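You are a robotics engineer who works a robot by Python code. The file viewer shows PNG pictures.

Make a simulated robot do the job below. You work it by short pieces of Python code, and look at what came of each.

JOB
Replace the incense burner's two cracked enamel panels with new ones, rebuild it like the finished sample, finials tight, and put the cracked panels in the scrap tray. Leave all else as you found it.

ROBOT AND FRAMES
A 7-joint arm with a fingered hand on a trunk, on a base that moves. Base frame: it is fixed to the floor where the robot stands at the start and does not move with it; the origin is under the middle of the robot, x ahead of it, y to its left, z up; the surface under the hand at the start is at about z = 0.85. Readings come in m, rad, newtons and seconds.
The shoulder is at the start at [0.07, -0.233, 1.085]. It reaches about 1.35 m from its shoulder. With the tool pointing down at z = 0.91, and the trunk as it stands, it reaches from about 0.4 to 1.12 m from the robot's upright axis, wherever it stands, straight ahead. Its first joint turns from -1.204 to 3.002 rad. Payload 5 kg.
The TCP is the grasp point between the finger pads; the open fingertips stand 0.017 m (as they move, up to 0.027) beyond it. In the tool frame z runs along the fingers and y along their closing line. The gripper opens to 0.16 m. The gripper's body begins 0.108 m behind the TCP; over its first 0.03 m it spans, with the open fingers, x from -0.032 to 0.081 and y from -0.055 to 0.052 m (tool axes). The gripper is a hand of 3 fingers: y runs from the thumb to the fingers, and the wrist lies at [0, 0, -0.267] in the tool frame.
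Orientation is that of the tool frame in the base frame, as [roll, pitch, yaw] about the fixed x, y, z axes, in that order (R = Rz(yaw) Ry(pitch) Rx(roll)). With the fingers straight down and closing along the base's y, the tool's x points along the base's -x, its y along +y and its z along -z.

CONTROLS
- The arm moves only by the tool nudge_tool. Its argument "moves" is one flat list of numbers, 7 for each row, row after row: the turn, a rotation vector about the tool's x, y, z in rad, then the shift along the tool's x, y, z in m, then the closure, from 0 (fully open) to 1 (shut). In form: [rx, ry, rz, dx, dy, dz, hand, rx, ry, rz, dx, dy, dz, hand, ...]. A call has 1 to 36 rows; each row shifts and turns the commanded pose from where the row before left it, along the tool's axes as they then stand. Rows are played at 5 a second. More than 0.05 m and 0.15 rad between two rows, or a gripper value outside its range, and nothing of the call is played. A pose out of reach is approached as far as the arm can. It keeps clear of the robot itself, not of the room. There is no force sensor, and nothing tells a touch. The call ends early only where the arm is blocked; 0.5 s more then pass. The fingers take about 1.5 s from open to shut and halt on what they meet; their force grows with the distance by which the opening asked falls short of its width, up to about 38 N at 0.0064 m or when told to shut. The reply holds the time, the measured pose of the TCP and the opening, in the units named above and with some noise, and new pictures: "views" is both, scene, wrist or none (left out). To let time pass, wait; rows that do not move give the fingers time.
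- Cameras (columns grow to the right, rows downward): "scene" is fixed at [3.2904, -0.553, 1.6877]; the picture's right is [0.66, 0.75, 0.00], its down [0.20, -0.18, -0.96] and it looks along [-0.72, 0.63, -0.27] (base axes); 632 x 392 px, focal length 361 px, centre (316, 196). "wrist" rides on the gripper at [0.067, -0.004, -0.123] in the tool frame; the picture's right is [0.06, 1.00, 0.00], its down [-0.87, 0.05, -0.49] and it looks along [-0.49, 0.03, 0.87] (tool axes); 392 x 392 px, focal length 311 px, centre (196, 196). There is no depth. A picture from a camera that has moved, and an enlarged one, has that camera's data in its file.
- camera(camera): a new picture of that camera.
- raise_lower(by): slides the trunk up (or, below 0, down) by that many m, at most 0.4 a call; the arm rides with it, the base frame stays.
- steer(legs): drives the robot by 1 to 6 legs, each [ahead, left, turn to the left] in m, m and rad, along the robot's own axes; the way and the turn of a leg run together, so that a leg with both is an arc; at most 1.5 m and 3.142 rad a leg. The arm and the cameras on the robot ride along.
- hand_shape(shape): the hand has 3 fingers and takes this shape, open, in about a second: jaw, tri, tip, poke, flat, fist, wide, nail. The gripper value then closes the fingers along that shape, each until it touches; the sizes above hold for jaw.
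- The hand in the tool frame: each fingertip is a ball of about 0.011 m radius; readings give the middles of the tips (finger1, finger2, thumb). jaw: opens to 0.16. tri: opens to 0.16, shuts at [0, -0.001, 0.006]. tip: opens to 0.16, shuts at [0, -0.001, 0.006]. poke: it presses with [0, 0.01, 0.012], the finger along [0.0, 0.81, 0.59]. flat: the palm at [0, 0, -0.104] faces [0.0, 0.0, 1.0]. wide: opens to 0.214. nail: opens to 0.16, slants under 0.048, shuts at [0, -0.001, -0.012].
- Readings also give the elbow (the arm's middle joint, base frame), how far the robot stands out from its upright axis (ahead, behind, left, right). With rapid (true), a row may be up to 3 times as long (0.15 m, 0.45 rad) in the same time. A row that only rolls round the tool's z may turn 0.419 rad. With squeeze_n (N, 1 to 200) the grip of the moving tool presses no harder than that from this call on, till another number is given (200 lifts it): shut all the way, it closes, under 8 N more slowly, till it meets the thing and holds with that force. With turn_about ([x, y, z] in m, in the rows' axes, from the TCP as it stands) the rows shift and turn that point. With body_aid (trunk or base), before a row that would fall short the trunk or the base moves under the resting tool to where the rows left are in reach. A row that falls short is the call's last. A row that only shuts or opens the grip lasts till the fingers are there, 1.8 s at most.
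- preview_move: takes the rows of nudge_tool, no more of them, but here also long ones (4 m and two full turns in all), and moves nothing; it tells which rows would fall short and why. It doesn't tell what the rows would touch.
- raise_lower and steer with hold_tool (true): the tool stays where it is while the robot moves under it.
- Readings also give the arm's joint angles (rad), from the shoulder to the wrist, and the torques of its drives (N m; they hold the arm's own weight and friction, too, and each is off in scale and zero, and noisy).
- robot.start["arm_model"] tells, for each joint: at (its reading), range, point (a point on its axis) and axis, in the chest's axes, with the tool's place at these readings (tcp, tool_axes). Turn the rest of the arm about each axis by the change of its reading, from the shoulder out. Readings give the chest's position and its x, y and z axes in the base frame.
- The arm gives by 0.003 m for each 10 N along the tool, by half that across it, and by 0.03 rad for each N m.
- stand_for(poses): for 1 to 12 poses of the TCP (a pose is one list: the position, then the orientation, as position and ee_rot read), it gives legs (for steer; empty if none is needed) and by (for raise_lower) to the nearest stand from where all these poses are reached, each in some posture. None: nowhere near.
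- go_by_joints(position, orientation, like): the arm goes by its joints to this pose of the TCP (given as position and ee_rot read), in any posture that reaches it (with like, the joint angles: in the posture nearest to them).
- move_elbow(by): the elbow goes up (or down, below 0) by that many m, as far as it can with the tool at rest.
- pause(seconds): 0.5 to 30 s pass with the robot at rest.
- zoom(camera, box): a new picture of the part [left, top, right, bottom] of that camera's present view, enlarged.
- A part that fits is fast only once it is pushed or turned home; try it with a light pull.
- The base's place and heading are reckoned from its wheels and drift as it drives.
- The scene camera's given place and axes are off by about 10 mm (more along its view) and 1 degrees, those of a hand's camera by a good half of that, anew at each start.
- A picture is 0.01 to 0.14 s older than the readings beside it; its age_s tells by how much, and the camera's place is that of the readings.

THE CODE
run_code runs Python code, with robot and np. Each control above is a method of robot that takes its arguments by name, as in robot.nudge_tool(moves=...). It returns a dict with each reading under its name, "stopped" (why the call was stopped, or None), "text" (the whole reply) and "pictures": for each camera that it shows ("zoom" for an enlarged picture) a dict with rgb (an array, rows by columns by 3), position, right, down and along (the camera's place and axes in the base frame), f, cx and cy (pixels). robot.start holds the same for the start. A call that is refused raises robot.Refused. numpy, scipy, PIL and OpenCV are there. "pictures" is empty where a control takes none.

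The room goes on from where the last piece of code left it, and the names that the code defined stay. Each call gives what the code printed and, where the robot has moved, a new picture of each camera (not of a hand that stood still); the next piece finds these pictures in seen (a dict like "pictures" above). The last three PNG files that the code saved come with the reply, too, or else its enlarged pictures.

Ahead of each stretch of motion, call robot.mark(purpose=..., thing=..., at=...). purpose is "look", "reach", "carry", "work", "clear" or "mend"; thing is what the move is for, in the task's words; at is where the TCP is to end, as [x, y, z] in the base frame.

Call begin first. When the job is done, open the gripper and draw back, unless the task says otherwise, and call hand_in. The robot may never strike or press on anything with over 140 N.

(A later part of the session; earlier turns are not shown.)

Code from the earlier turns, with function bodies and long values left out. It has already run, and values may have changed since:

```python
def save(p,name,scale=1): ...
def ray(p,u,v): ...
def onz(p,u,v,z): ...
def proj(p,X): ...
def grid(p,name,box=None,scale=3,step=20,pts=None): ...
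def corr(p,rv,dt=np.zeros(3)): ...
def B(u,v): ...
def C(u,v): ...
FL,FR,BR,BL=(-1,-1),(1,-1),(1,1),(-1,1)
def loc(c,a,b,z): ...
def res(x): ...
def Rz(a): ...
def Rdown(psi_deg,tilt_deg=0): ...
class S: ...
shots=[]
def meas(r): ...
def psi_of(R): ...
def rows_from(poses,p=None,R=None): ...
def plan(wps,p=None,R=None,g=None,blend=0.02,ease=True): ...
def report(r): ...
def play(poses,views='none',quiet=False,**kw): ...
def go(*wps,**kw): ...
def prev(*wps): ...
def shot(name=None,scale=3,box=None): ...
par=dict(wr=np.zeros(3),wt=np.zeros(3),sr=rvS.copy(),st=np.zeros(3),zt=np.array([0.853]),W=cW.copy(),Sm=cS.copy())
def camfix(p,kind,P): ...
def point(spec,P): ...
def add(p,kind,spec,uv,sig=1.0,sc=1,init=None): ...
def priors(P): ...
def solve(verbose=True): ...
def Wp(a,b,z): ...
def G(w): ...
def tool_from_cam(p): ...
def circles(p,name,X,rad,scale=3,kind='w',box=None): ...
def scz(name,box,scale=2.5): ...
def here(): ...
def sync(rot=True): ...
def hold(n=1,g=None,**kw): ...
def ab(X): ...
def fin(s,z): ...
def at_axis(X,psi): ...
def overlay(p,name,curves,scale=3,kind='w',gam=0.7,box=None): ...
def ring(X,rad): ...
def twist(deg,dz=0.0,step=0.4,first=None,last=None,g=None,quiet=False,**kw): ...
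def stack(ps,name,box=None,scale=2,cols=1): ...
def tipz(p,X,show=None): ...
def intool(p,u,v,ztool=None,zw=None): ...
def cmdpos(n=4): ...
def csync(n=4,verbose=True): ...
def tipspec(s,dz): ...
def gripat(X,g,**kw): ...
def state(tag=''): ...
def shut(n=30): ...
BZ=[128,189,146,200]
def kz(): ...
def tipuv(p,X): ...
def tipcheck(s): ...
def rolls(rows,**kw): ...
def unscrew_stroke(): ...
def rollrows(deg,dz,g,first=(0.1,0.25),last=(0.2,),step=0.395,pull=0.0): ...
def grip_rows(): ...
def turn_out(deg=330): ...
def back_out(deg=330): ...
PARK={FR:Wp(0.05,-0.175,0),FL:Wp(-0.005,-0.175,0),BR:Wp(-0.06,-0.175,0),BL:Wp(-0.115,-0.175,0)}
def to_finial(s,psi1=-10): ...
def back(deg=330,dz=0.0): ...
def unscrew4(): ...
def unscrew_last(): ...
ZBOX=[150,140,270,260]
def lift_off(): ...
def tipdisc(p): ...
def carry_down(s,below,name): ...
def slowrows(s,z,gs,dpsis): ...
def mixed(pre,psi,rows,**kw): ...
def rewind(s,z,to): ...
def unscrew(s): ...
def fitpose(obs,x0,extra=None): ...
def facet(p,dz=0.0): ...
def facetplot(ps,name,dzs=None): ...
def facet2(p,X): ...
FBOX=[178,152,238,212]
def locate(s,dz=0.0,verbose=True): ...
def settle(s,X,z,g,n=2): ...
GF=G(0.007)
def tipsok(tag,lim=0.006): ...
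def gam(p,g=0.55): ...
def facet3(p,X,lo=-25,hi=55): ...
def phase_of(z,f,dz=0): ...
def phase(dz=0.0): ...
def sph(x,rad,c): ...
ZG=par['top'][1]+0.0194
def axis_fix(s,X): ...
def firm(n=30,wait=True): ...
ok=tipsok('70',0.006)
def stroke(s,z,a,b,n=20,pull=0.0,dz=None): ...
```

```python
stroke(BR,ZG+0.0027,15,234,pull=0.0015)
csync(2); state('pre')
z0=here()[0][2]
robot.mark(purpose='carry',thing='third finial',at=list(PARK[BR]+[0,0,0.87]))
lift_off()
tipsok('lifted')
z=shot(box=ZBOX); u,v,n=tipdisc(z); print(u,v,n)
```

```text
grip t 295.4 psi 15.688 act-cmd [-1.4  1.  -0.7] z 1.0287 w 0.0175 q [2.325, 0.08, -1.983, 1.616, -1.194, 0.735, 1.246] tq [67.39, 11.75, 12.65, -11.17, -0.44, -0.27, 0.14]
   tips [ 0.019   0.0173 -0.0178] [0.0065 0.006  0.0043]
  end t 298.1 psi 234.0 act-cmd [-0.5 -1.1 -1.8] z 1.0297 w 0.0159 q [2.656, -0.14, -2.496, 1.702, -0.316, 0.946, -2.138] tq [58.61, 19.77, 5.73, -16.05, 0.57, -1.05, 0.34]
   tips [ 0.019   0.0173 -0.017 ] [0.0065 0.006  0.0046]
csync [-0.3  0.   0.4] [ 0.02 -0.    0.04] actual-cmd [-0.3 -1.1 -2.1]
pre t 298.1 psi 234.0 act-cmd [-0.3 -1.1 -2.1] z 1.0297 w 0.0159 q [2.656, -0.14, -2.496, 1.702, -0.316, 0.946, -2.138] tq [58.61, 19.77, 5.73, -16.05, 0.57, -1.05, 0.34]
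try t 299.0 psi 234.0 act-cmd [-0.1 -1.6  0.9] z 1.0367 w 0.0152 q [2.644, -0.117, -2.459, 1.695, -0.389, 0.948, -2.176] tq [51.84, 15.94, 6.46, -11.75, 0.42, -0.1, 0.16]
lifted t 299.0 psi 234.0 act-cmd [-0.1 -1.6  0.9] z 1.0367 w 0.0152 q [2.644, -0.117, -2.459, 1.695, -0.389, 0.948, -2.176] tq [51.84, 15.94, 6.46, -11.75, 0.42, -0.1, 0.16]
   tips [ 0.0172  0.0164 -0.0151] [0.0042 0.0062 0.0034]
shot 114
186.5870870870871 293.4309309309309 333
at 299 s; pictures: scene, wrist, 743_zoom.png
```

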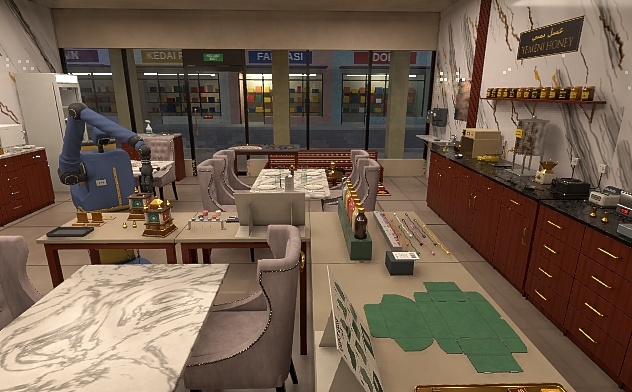

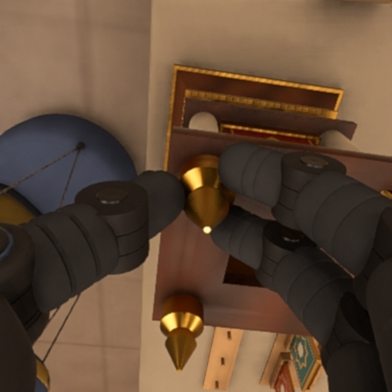

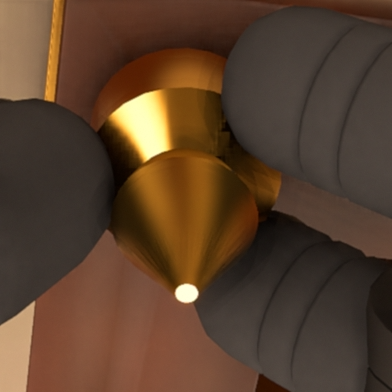

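```python
for i in (112,113,114):
    z=shots[i]; u,v,n=tipdisc(z); c=camfix(z,'w',par); o,d=ray(c,u,v); X=fin(BR,0)
    t=((X[:2]-o[:2])@d[:2])/(d[:2]@d[:2]); P=o+t*d
    print(i,u,v,'tip z above seated',(P[2]-par['tip'][1])*1000,'lateral',(P[:2]-X[:2])*1000,'tcp z',tool_from_cam(z)[0][2])
print(BZ,ZBOX,FBOX)
c=camfix(seen['scene'],'s',par); print(proj(c,fin(BR,1.02)))
p=scz('a.png',[125,165,165,205],scale=2.5)
p=shot('b.png',scale=2.5,box=[130,100,280,250])
```

```text
112 185.9084084084084 307.37687687687685 tip z above seated 2.9354947618580596 lateral [-0.21781506  0.05282599] tcp z 1.0305896991617756
113 186.34149855907782 313.6902017291066 tip z above seated 4.6392092666505125 lateral [-0.93968321  0.23257571] tcp z 1.030165398283303
114 186.5870870870871 293.4309309309309 tip z above seated 7.636786260554196 lateral [-0.13459625  0.07652957] tcp z 1.0367169630538273
[128, 189, 146, 200] [150, 140, 270, 260] [178, 152, 238, 212]
[[149.71071538 191.75536413]]
shot 115
at 299 s; pictures: a.png, b.png
```

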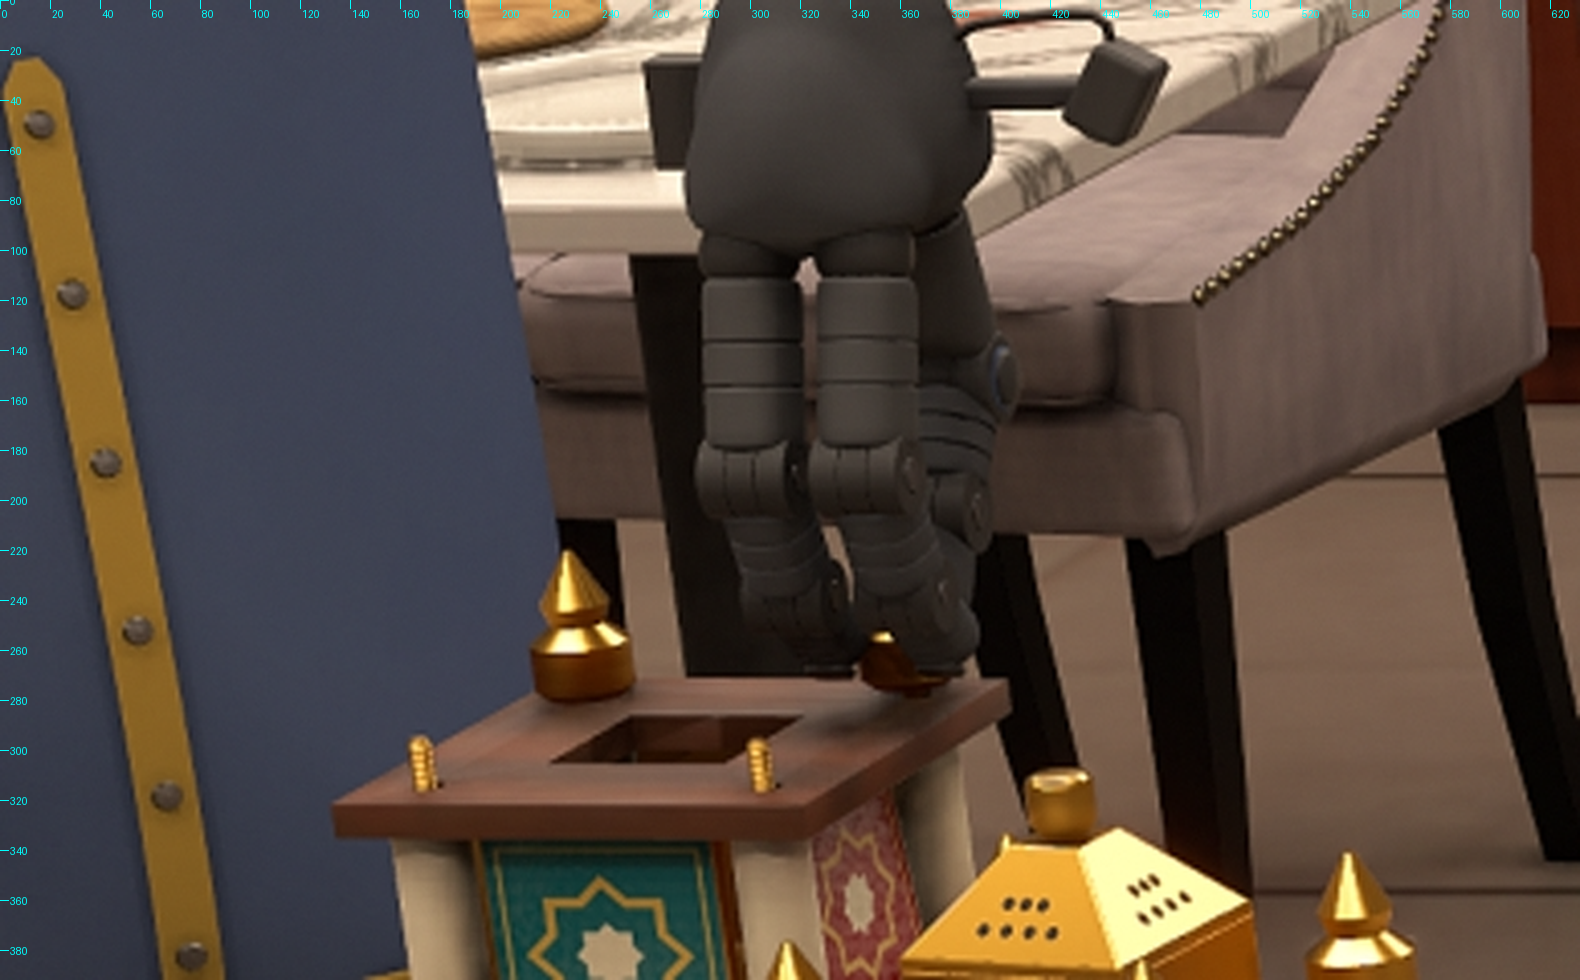

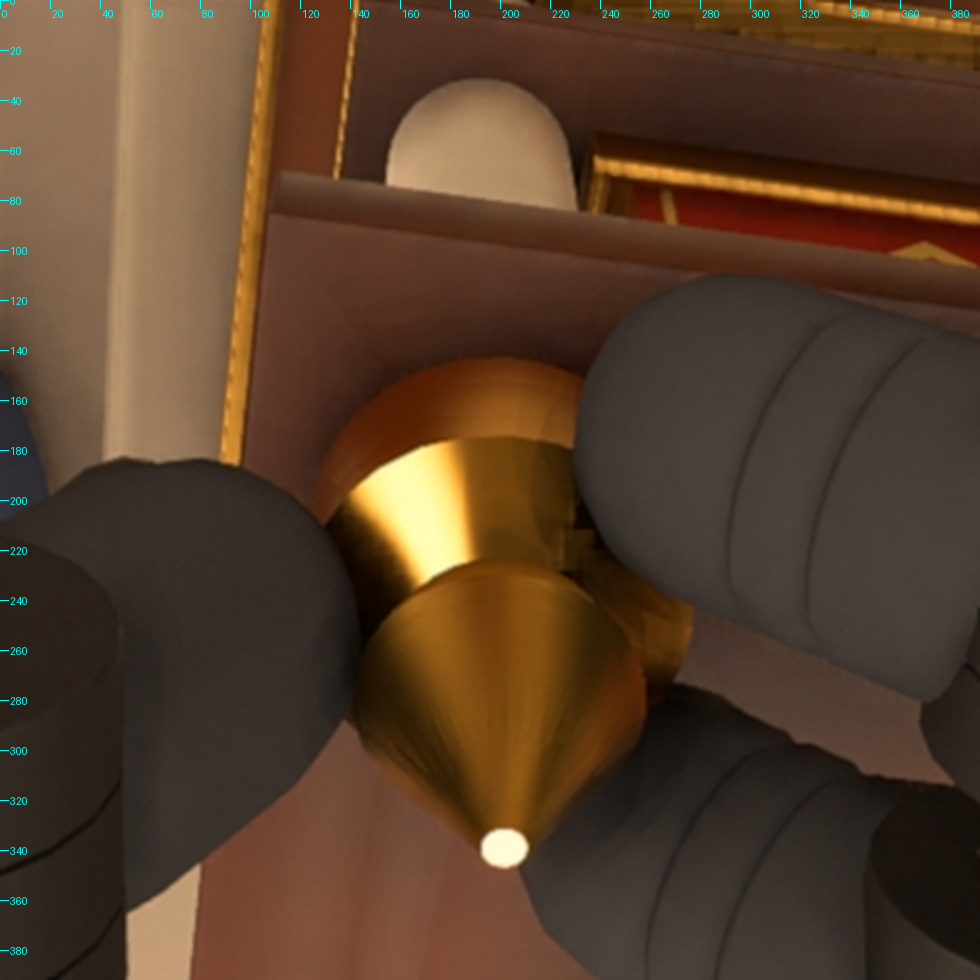

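```python
p=robot.zoom(camera='scene',box=[138,186,156,198])['pictures']['zoom']
cv=[ring(fin(BL,1.0072),0.0132),ring(fin(BR,1.0072),0.0132),ring(fin(BR,1.0072+0.0075),0.0132),[fin(BL,1.0072),fin(BL,1.0498)]]
overlay(p,'a.png',cv,scale=2.2,kind='s',gam=0.55)
overlay(p,'b.png',[],scale=2.2,kind='s',gam=0.55)
z=shots[115]; c=camfix(z,'w',par)
C=onz(c,107.5,85.5,1.0072); print('corner err',(C-Wp(0.0639,0.0639,1.0072))*1000)
```

```text
corner err [-1.18356058 -0.26196567  0.        ]
at 299 s; pictures: a.png, b.png
```

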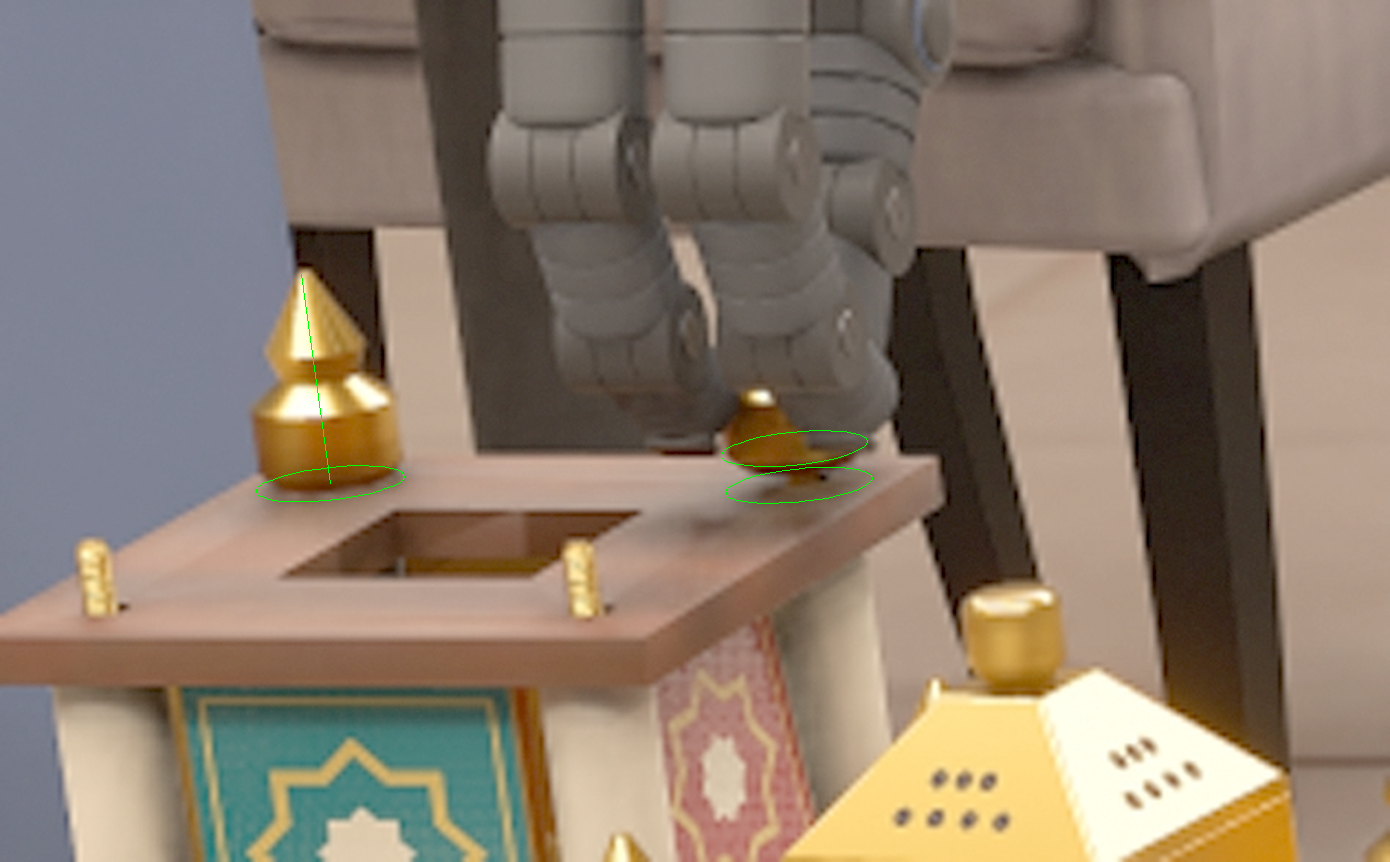

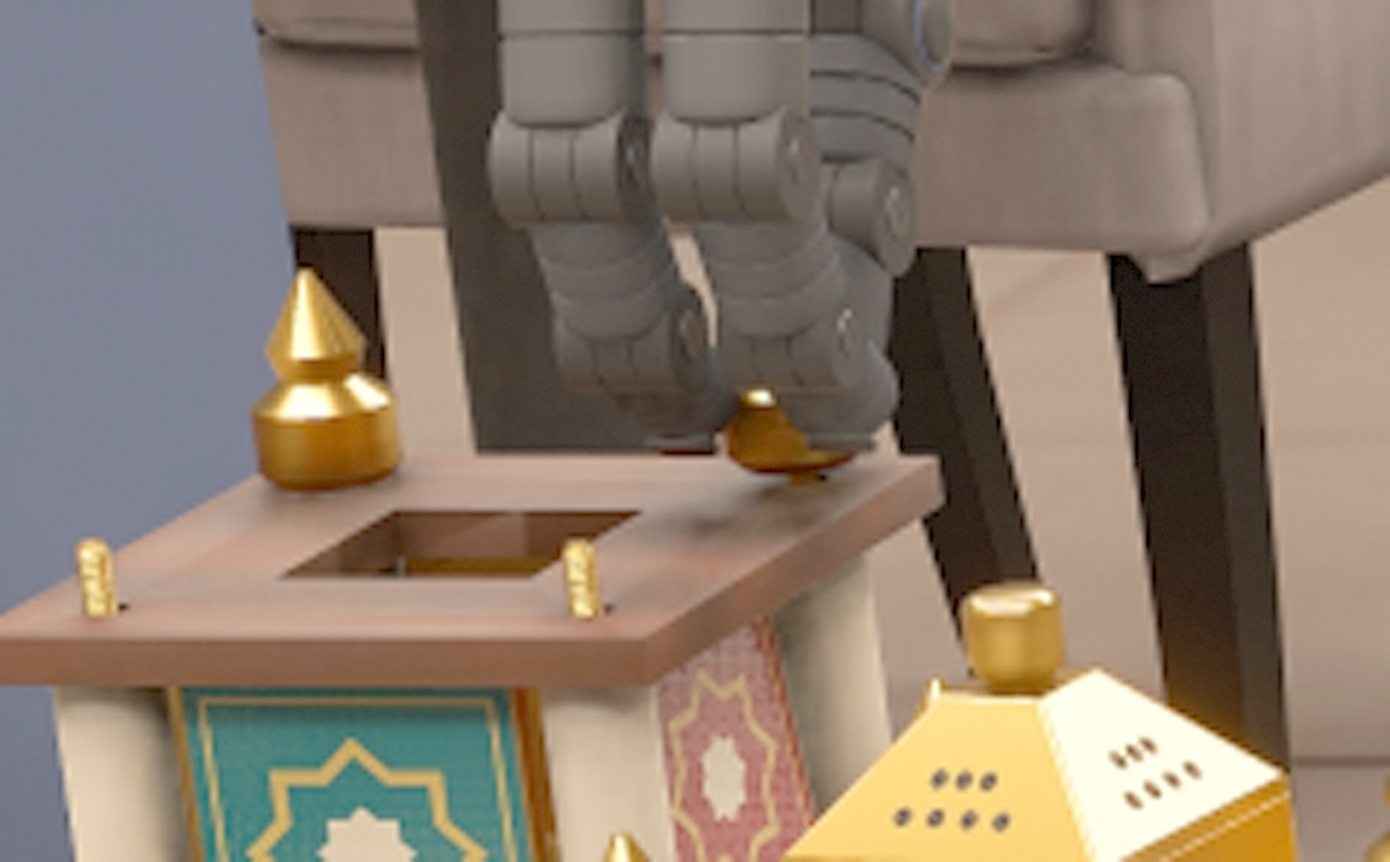

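```python
robot.mark(purpose='work',thing='third finial (unscrew)',at=list(fin(BR,ZG+0.004)))
stroke(BR,ZG+0.003,0,234,pull=0.0012)
csync(2); state('pre')
z=shot(box=ZBOX); print(tipdisc(z))
p=robot.zoom(camera='scene',box=[138,186,156,198])['pictures']['zoom']
overlay(p,'a.png',cv,scale=2.2,kind='s',gam=0.55)
```

```text
grip t 304.2 psi 0.688 act-cmd [-0.4  1.2 -0.4] z 1.0292 w 0.0148 q [2.311, 0.087, -1.96, 1.616, -1.22, 0.721, 1.501] tq [63.82, 10.66, 12.75, -10.07, -0.19, -0.25, 0.23]
   tips [ 0.0184  0.0182 -0.0176] [0.0061 0.0061 0.0039]
  end t 307.1 psi 234.0 act-cmd [-0.9  0.2  1.1] z 1.0326 w 0.0142 q [2.665, -0.147, -2.506, 1.702, -0.295, 0.944, -2.129] tq [51.84, 17.34, 4.43, -13.12, 0.16, 0.0, 0.2]
   tips [ 0.0178  0.0189 -0.0166] [0.0059 0.0063 0.0037]
csync [-0.1  0.  -0. ] [-0.    0.01 -0.04] actual-cmd [-0.7  0.2  1.2]
pre t 307.1 psi 234.0 act-cmd [-0.7  0.2  1.2] z 1.0326 w 0.0142 q [2.665, -0.147, -2.506, 1.702, -0.295, 0.944, -2.129] tq [51.84, 17.34, 4.43, -13.12, 0.16, 0.0, 0.2]
shot 116
(np.float64(198.5), np.float64(322.3189655172414), np.int64(348))
at 307 s; pictures: scene, wrist, a.png
```

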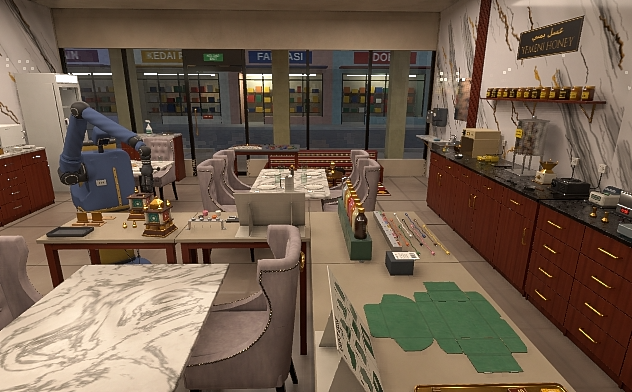

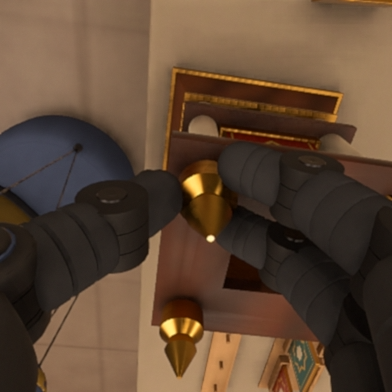

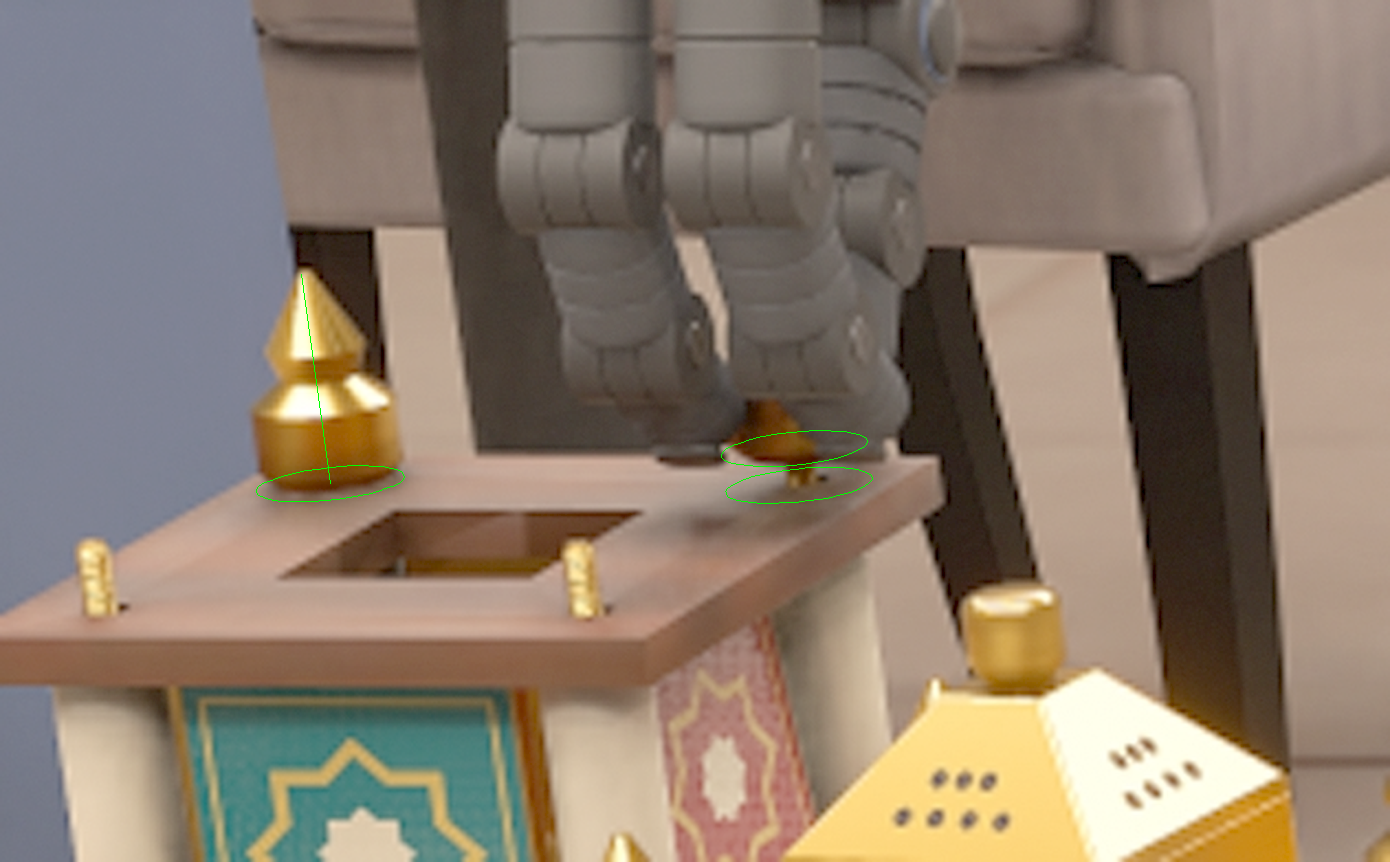

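```python
robot.mark(purpose='carry',thing='third finial',at=list(PARK[BR]+[0,0,0.87]))
go(dict(p=S.p+[0,0,0.004],v=0.002),quiet=True,squeeze_n=14); tipsok('try')
z=shot(box=ZBOX); u,v,n=tipdisc(z); print(u,v,n)
if v>314:
    carry_down(BR,0.018,'third finial')
```

```text
try t 308.0 psi 234.0 act-cmd [-0.2 -0.2 -0.3] z 1.0352 w 0.0139 q [2.649, -0.124, -2.468, 1.696, -0.372, 0.946, -2.166] tq [53.68, 17.43, 4.73, -12.59, 0.06, 0.32, 0.2]
   tips [ 0.0178  0.0189 -0.0171] [0.0059 0.0063 0.0044]
shot 117
194.11988304093566 322.86842105263156 342
down t 313.1 psi 234 act-cmd [-0.6  0.1  1.9] z 0.8709 w 0.0138 q [2.258, 0.29, -2.396, 1.66, -0.923, 0.597, -2.793] tq [70.49, -3.57, 11.85, -8.5, -0.18, 0.15, 0.25]
shot 118
open t 314.9 psi 234 act-cmd [ 0.3 -0.1  1.7] z 0.8707 w 0.0399 q [2.258, 0.29, -2.398, 1.658, -0.923, 0.599, -2.796] tq [70.29, -2.45, 11.95, -8.9, -0.17, 0.26, 0.17]
shot 119
176.74489795918367 320.7973760932945 343 [ 0.83150493 -0.11326148  0.89421185] [ 0.83289608 -0.11402708  0.        ]
at 315 s; pictures: scene, wrist, b.png
```

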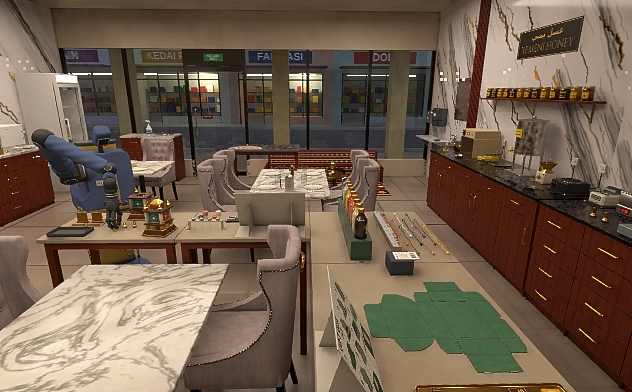

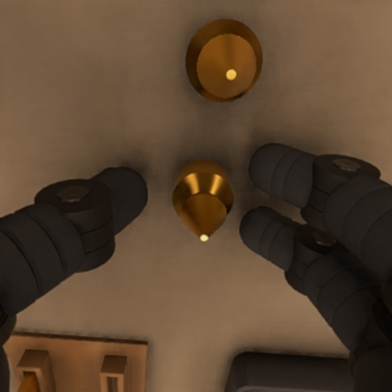

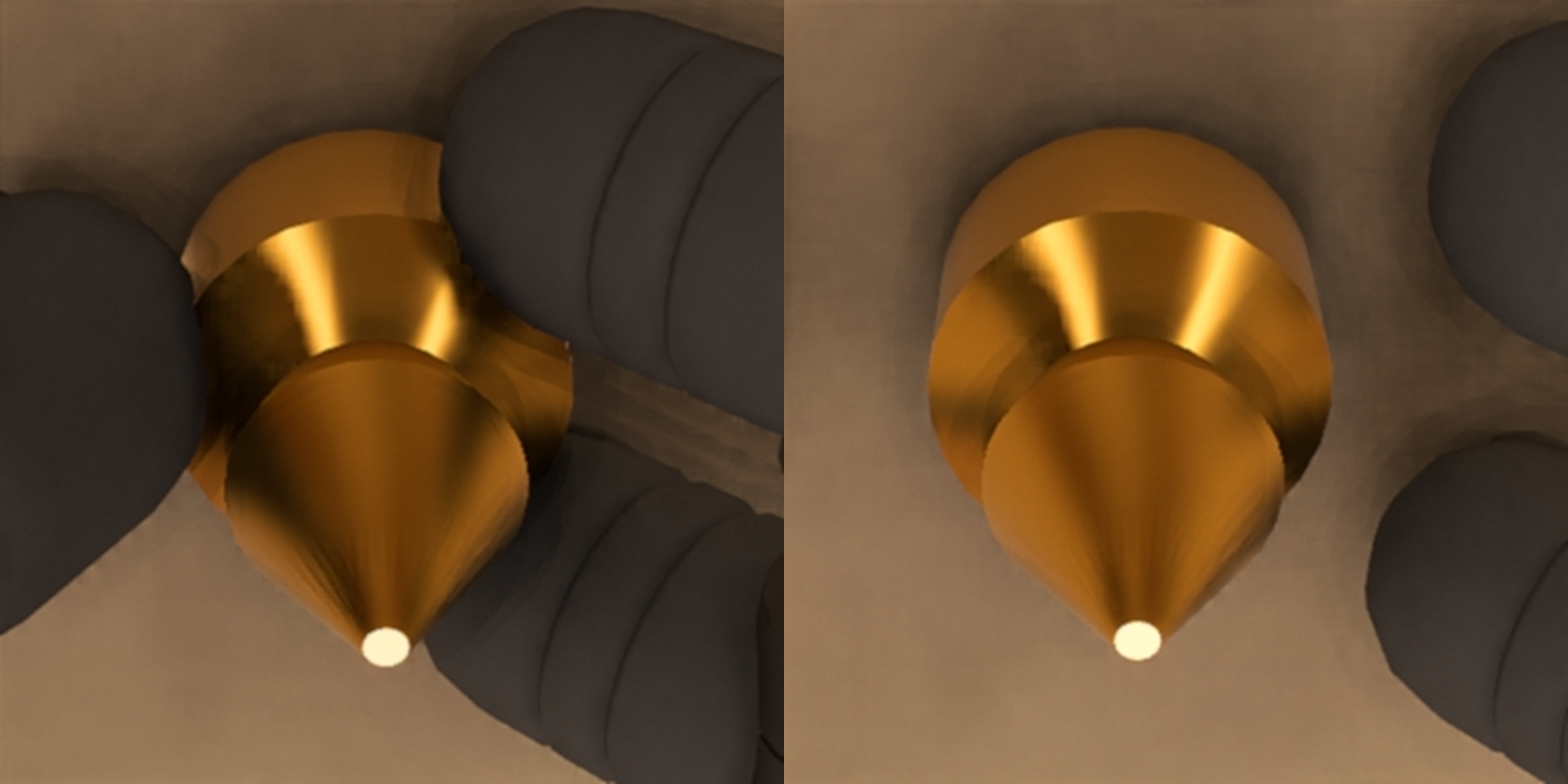

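```python
robot.mark(purpose='reach',thing='fourth finial',at=list(fin(BL,ZG)))
p=to_finial(BL,-80)
csync(3); state('at BL')
Xs=[locate(BL) for i in range(3)]
p=shot('a.png',scale=2.5)
```

```text
shot 120
csync [ 0.1 -0.  -0.2] [ 0.01  0.   -0.07] actual-cmd [0.4 0.8 1.4]
at BL t 321.5 psi -80 act-cmd [0.4 0.8 1.4] z 1.0278 w 0.0364 q [2.346, 0.232, -1.918, 1.854, -1.211, 0.679, 3.009] tq [59.07, 4.74, 13.25, -8.99, -0.16, 0.17, 0.21]
shot 121
finial - model mm [-0.5 -0.9] in tool [ -1.5   3.3 -22. ] 599
shot 122
finial - model mm [-0.5 -0.9] in tool [ -1.5   3.3 -22. ] 599
shot 123
finial - model mm [-0.5 -0.9] in tool [ -1.5   3.3 -22. ] 599
shot 124
at 321 s; pictures: scene, wrist, a.png
```

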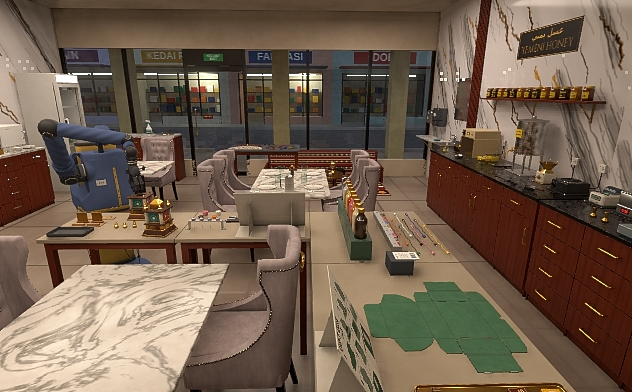

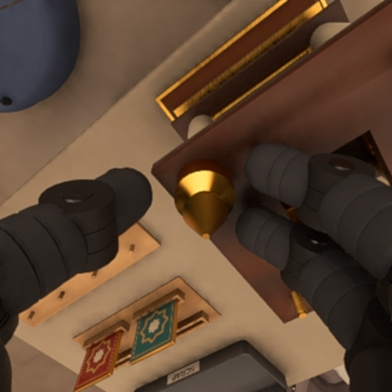

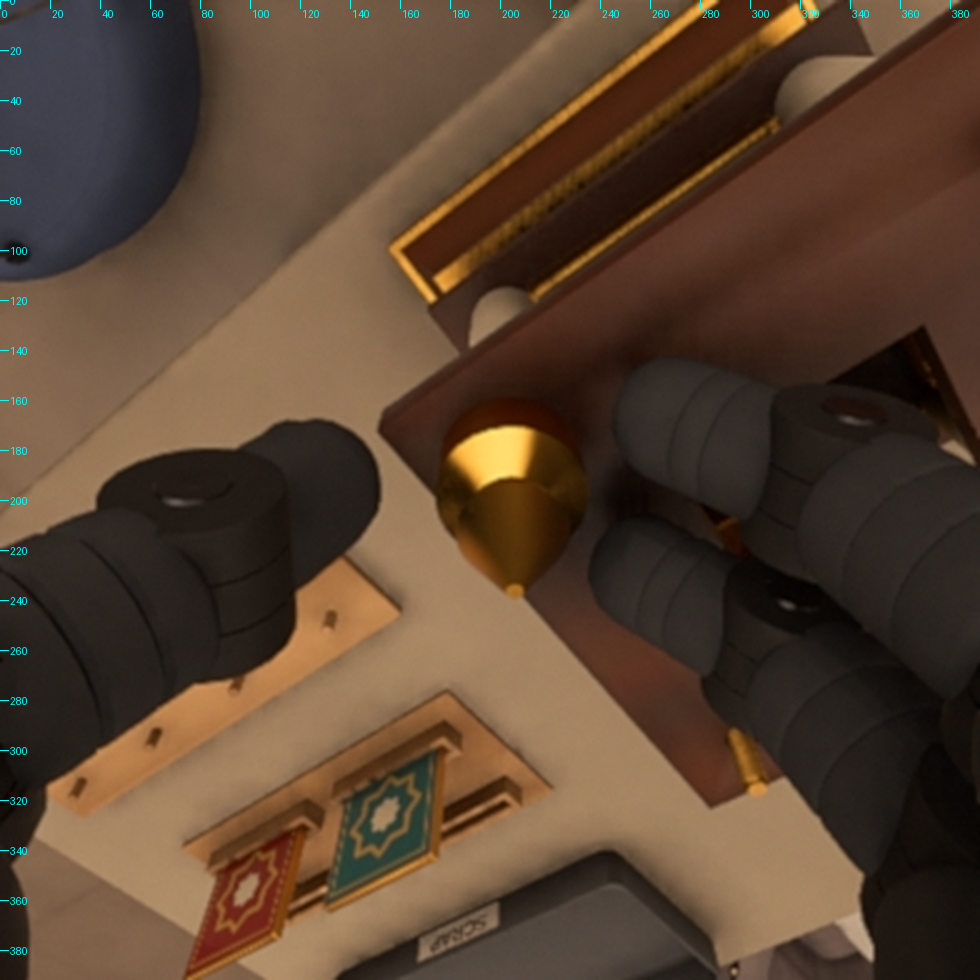

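```python
z=shots[123]; grid(z,'a.png',box=[150,280,220,350],scale=10,step=5)
for u,v in [(182,314)]:
    X=onz(camfix(z,'w',par),u,v,par['tip'][1]); print((X-fin(BL,X[2]))*1000, intool(z,u,v,zw=par['tip'][1])*1000)
```

```text
[-0.63995677  0.15603326  0.        ] [ -0.37857899   3.37009628 -21.98908561]
at 321 s; pictures: a.png
```

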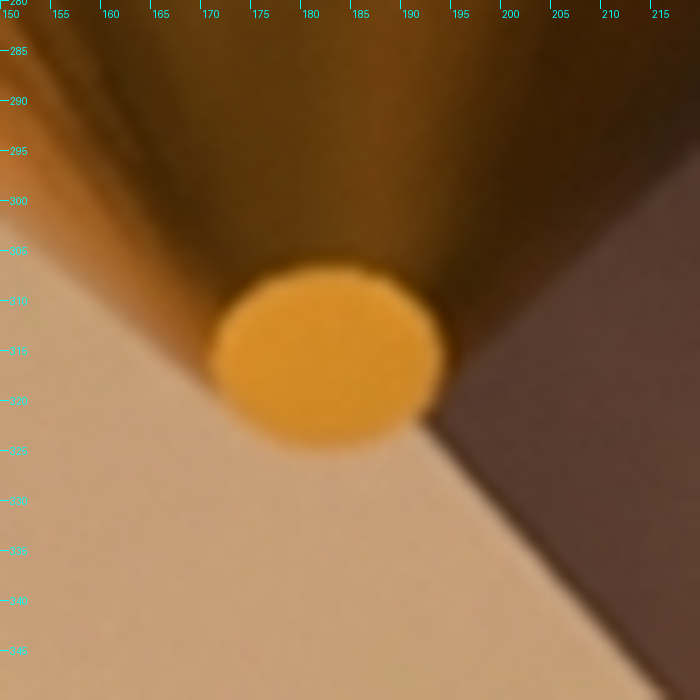

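```python
robot.mark(purpose='work',thing='fourth finial (unscrew)',at=list(fin(BL,ZG)))
play([(S.p+S.R@np.array([-0.0003,-0.0009,0.0003]),S.R,G(0.028))],quiet=True)
ok=firm(30); print(ok)
ph0=phase()
if ok:
    rolls([(0.03,0,GF),(0.05,0,GF),(0.05,0,GF),(0.04,0,GF)],squeeze_n=30); tipsok('+10',0.004); ph1=phase()
```

```text
grip t 323.7 psi -80 act-cmd [ 1.3  1.1 -0.8] z 1.0253 w 0.02 q [2.344, 0.236, -1.916, 1.859, -1.21, 0.674, 3.014] tq [61.15, 4.88, 14.7, -8.83, -0.16, 0.77, 0.2]
   tips [ 0.0183  0.0183 -0.0165] [0.0063 0.0052 0.003 ]
True
shot 125
shot 126
   facets {'ph': 11.1, 'hand': 99.9, 'rel': 1.2, 'amp': 1036, 'fit': 3, 'span': 4}
+10 t 324.9 psi -70.26 act-cmd [ 1.3 -0.9 -0.4] z 1.0257 w 0.0193 q [2.361, 0.234, -1.939, 1.864, -1.178, 0.681, 2.859] tq [59.56, 3.23, 15.07, -9.55, 0.04, 0.65, 0.21]
   tips [ 0.0183  0.0173 -0.0165] [0.0063 0.005  0.003 ]
shot 127
shot 128
   facets {'ph': 12.7, 'hand': 109.2, 'rel': 6.3, 'amp': 34, 'fit': 8, 'span': 74}
at 325 s; pictures: scene, wrist, 809_zoom.png, 812_zoom.png, 813_zoom.png
```

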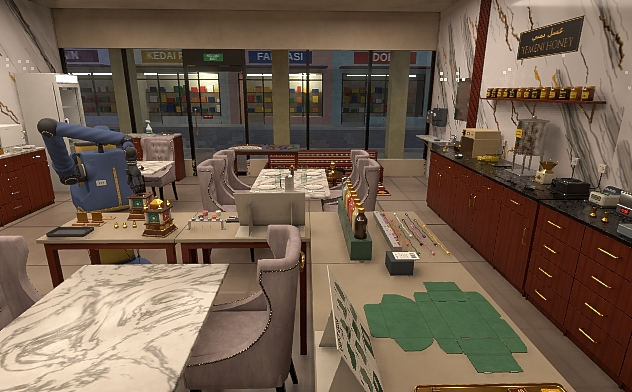

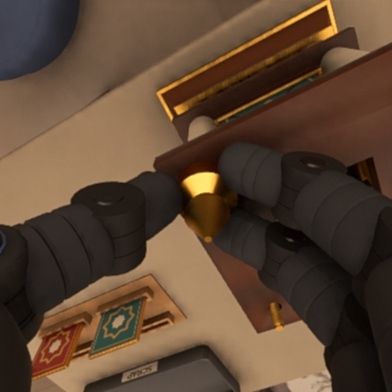

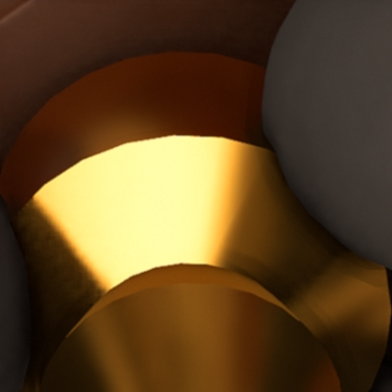

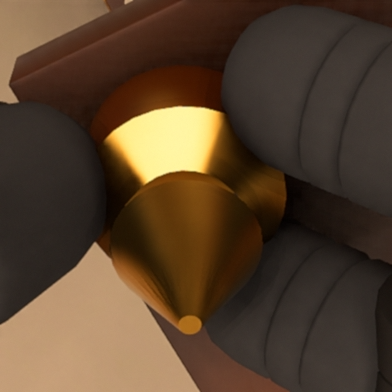

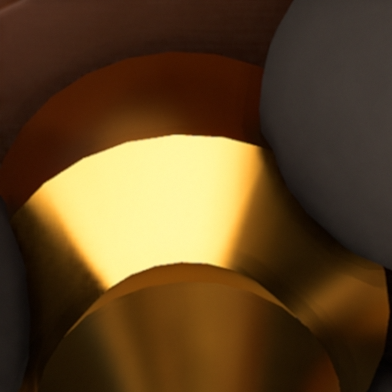

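```python
rolls([(0.06,0,GF)]+[(0.12,0.00002,GF)]*7+[(0.08,0,GF)],squeeze_n=30); ok=tipsok('+66',0.005)
if ok:
    d=250-S.psi
    rolls(rollrows(d,0.0007,GF,first=(0.08,0.16,0.25)),squeeze_n=26); tipsok('250',0.006)
    X=locate(BL,0.001)
```

```text
+66 t 327.1 psi -14.11 act-cmd [ 0.6  1.7 -0.4] z 1.0259 w 0.0195 q [2.438, 0.208, -2.049, 1.874, -1.044, 0.724, 1.904] tq [57.94, 5.45, 11.5, -8.4, -1.04, 1.25, 0.21]
   tips [ 0.0183  0.0178 -0.0165] [0.0063 0.005  0.003 ]
250 t 330.3 psi 250.0 act-cmd [ 1.9  0.3 -0.2] z 1.0267 w 0.0181 q [2.758, -0.047, -2.524, 1.915, -0.283, 0.862, -2.419] tq [48.22, 14.15, 4.52, -12.2, 0.17, 0.42, 0.2]
   tips [ 0.0177  0.0173 -0.0165] [0.005  0.0044 0.003 ]
shot 129
finial - model mm [0.5 0. ] in tool [  0.    3.9 -24.1] 355
at 330 s; pictures: scene, wrist, 819_zoom.png
```

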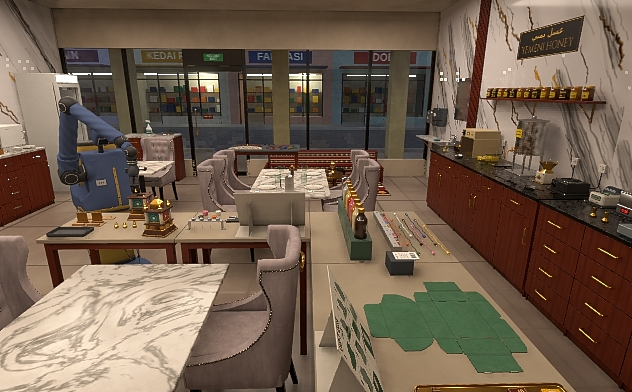

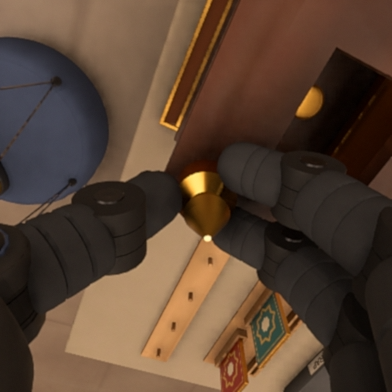

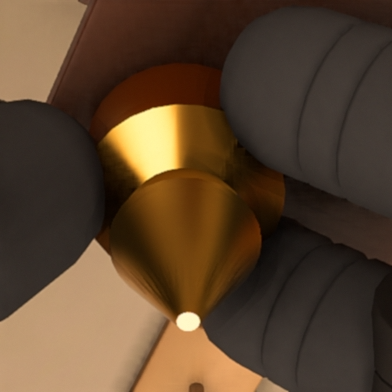

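```python
for i in range(3): stroke(BL,ZG+0.0003+0.0009*i,-80,252)
stroke(BL,ZG+0.0028,-80,234,pull=0.0012)
csync(2); state('pre')
z=shot(box=ZBOX); print(tipdisc(z))
p=robot.zoom(camera='scene',box=[138,186,156,198])['pictures']['zoom']
cv=[ring(fin(BL,1.0072+0.0026),0.0132),ring(fin(BL,1.0072+0.0076),0.0132)]
overlay(p,'a.png',cv,scale=2.2,kind='s',gam=0.55)
```

```text
grip t 335.9 psi -79.312 act-cmd [ 1.1  0.5 -0.7] z 1.0262 w 0.0217 q [2.297, 0.248, -1.854, 1.848, -1.281, 0.648, 2.979] tq [61.24, 3.52, 15.42, -8.7, -0.07, 0.59, 0.25]
   tips [ 0.0171  0.0182 -0.0187] [0.0047 0.0052 0.003 ]
  end t 339.7 psi 252.0 act-cmd [-1.5 -0.2  0.6] z 1.0285 w 0.0178 q [2.744, -0.026, -2.491, 1.915, -0.342, 0.859, -2.477] tq [46.21, 13.33, 3.83, -10.24, -0.19, 1.13, 0.16]
   tips [ 0.0171  0.018  -0.0167] [0.0047 0.0053 0.0025]
  grip t 346.0 psi -79.312 act-cmd [-0.8  0.2 -0.4] z 1.0274 w 0.0188 q [2.334, 0.239, -1.897, 1.854, -1.23, 0.672, 2.995] tq [59.85, 5.4, 13.8, -9.07, -0.45, 0.44, 0.18]
   tips [ 0.0184  0.0189 -0.0171] [0.0062 0.006  0.0028]
  end t 349.9 psi 252.0 act-cmd [-0.3  2.   0.6] z 1.0294 w 0.0163 q [2.766, -0.054, -2.529, 1.911, -0.271, 0.869, -2.447] tq [45.37, 14.52, 4.25, -11.88, 0.17, 0.12, 0.23]
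   tips [ 0.0172  0.0194 -0.0171] [0.0069 0.007  0.0028]
  grip t 355.7 psi -79.312 act-cmd [1.2 1.3 0.2] z 1.0289 w 0.0159 q [2.34, 0.236, -1.911, 1.852, -1.216, 0.679, 2.993] tq [58.96, 5.7, 12.58, -9.11, -0.57, 0.12, 0.24]
   tips [ 0.0181  0.0187 -0.0183] [0.0058 0.0069 0.0035]
  end t 359.6 psi 252.0 act-cmd [0.  0.7 0.1] z 1.0298 w 0.0161 q [2.768, -0.056, -2.529, 1.915, -0.271, 0.864, -2.445] tq [47.38, 14.7, 5.09, -12.58, 0.47, 0.4, 0.14]
   tips [ 0.0174  0.0187 -0.0174] [0.0064 0.0069 0.0027]
  grip t 365.4 psi -79.312 act-cmd [ 1.   0.5 -0.3] z 1.0292 w 0.0193 q [2.34, 0.236, -1.906, 1.854, -1.222, 0.675, 2.993] tq [58.85, 5.15, 13.58, -9.16, -0.28, 0.34, 0.25]
   tips [ 0.0176  0.019  -0.0171] [0.0043 0.006  0.0042]
  end t 369.1 psi 234.0 act-cmd [-0.2  1.2  1. ] z 1.0325 w 0.0173 q [2.765, -0.052, -2.525, 1.904, -0.276, 0.878, -2.135] tq [47.47, 13.55, 3.89, -11.52, -0.09, 0.11, 0.27]
   tips [ 0.017  0.019 -0.017] [0.0054 0.006  0.0043]
csync [0.1 0.1 0.5] [0.   0.   0.07] actual-cmd [-0.4  1.1  0.5]
pre t 369.1 psi 234.0 act-cmd [-0.4  1.1  0.5] z 1.0325 w 0.0173 q [2.765, -0.052, -2.525, 1.904, -0.276, 0.878, -2.135] tq [47.47, 13.55, 3.89, -11.52, -0.09, 0.11, 0.27]
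shot 130
(np.float64(195.13896848137534), np.float64(334.95272206303724), np.int64(349))
at 369 s; pictures: scene, wrist, a.png
```

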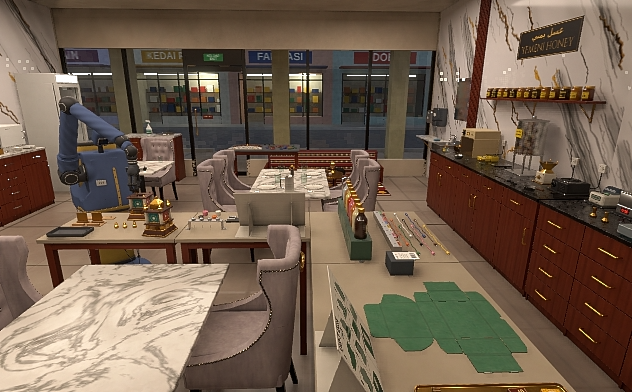

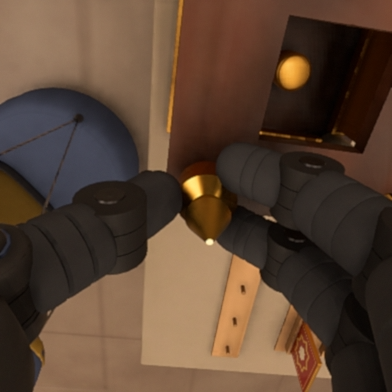

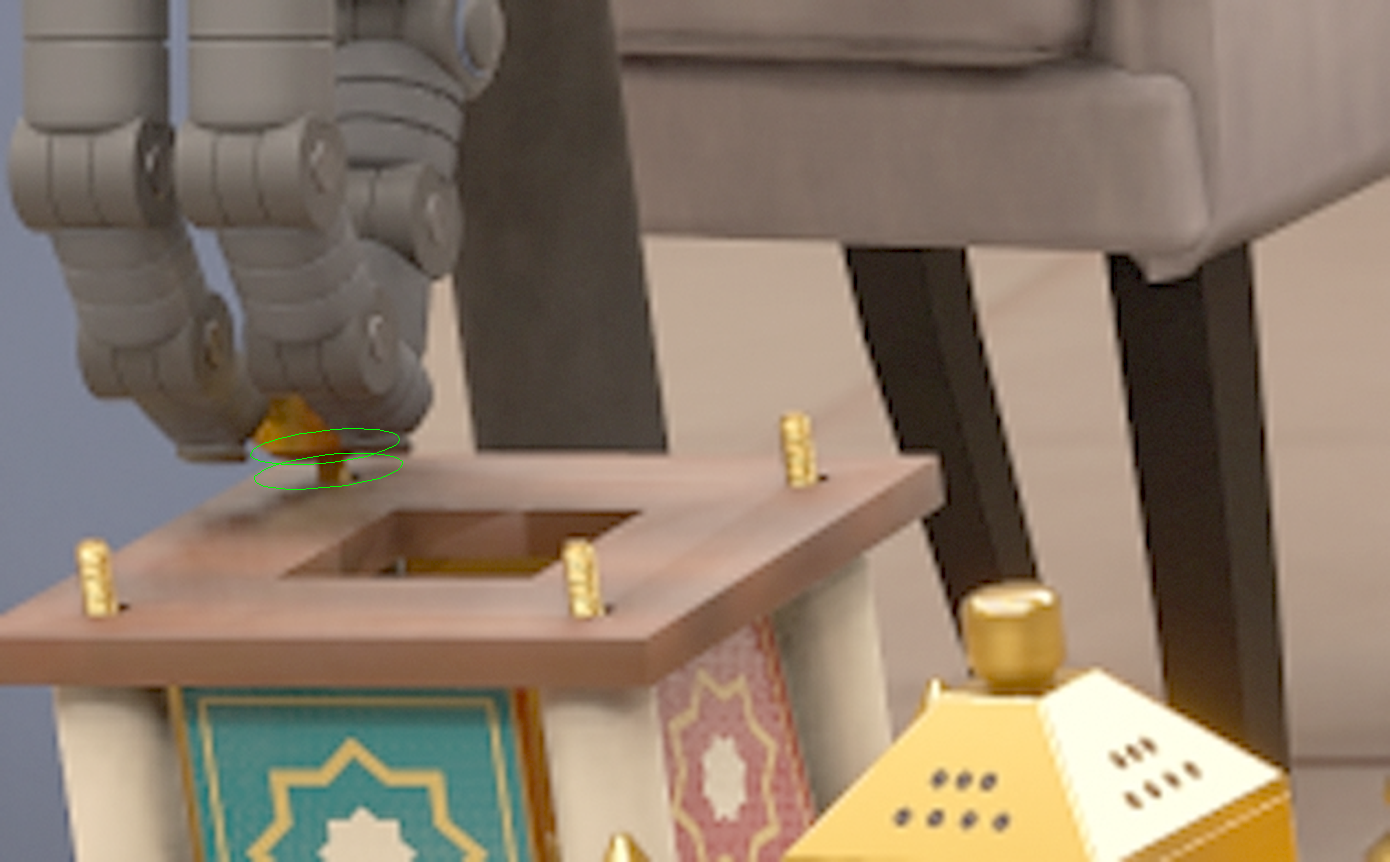

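```python
robot.mark(purpose='carry',thing='fourth finial',at=list(PARK[BL]+[0,0,0.869]))
go(dict(p=S.p+[0,0,0.004],v=0.002),quiet=True,squeeze_n=14); tipsok('try')
z=shot(box=ZBOX); u,v,n=tipdisc(z); print(u,v,n)
if v>327:
    carry_down(BL,0.0165,'fourth finial')
```

```text
try t 369.9 psi 234.0 act-cmd [-0.1 -0.3 -0.9] z 1.0351 w 0.0178 q [2.745, -0.021, -2.482, 1.902, -0.354, 0.878, -2.168] tq [47.43, 12.61, 4.45, -11.69, -0.09, 0.38, 0.22]
   tips [ 0.0181  0.019  -0.0182] [0.0042 0.006  0.0039]
shot 131
189.332 330.372 375
down t 374.9 psi 234 act-cmd [ 0.7 -0.2  2.1] z 0.8697 w 0.0175 q [2.274, 0.391, -2.381, 1.756, -0.97, 0.541, -2.824] tq [63.94, -5.88, 11.43, -8.23, -0.13, 0.1, 0.17]
shot 132
open t 376.6 psi 234 act-cmd [ 1.7 -1.  -0.2] z 0.8673 w 0.0391 q [2.272, 0.391, -2.381, 1.756, -0.97, 0.538, -2.824] tq [65.87, -6.72, 11.98, -7.77, -0.07, 0.3, 0.26]
shot 133
182.1903409090909 337.7073863636364 352 [ 0.80116465 -0.158382    0.89421185] [ 0.80041445 -0.15841113  0.        ]
at 377 s; pictures: scene, wrist, b.png
```

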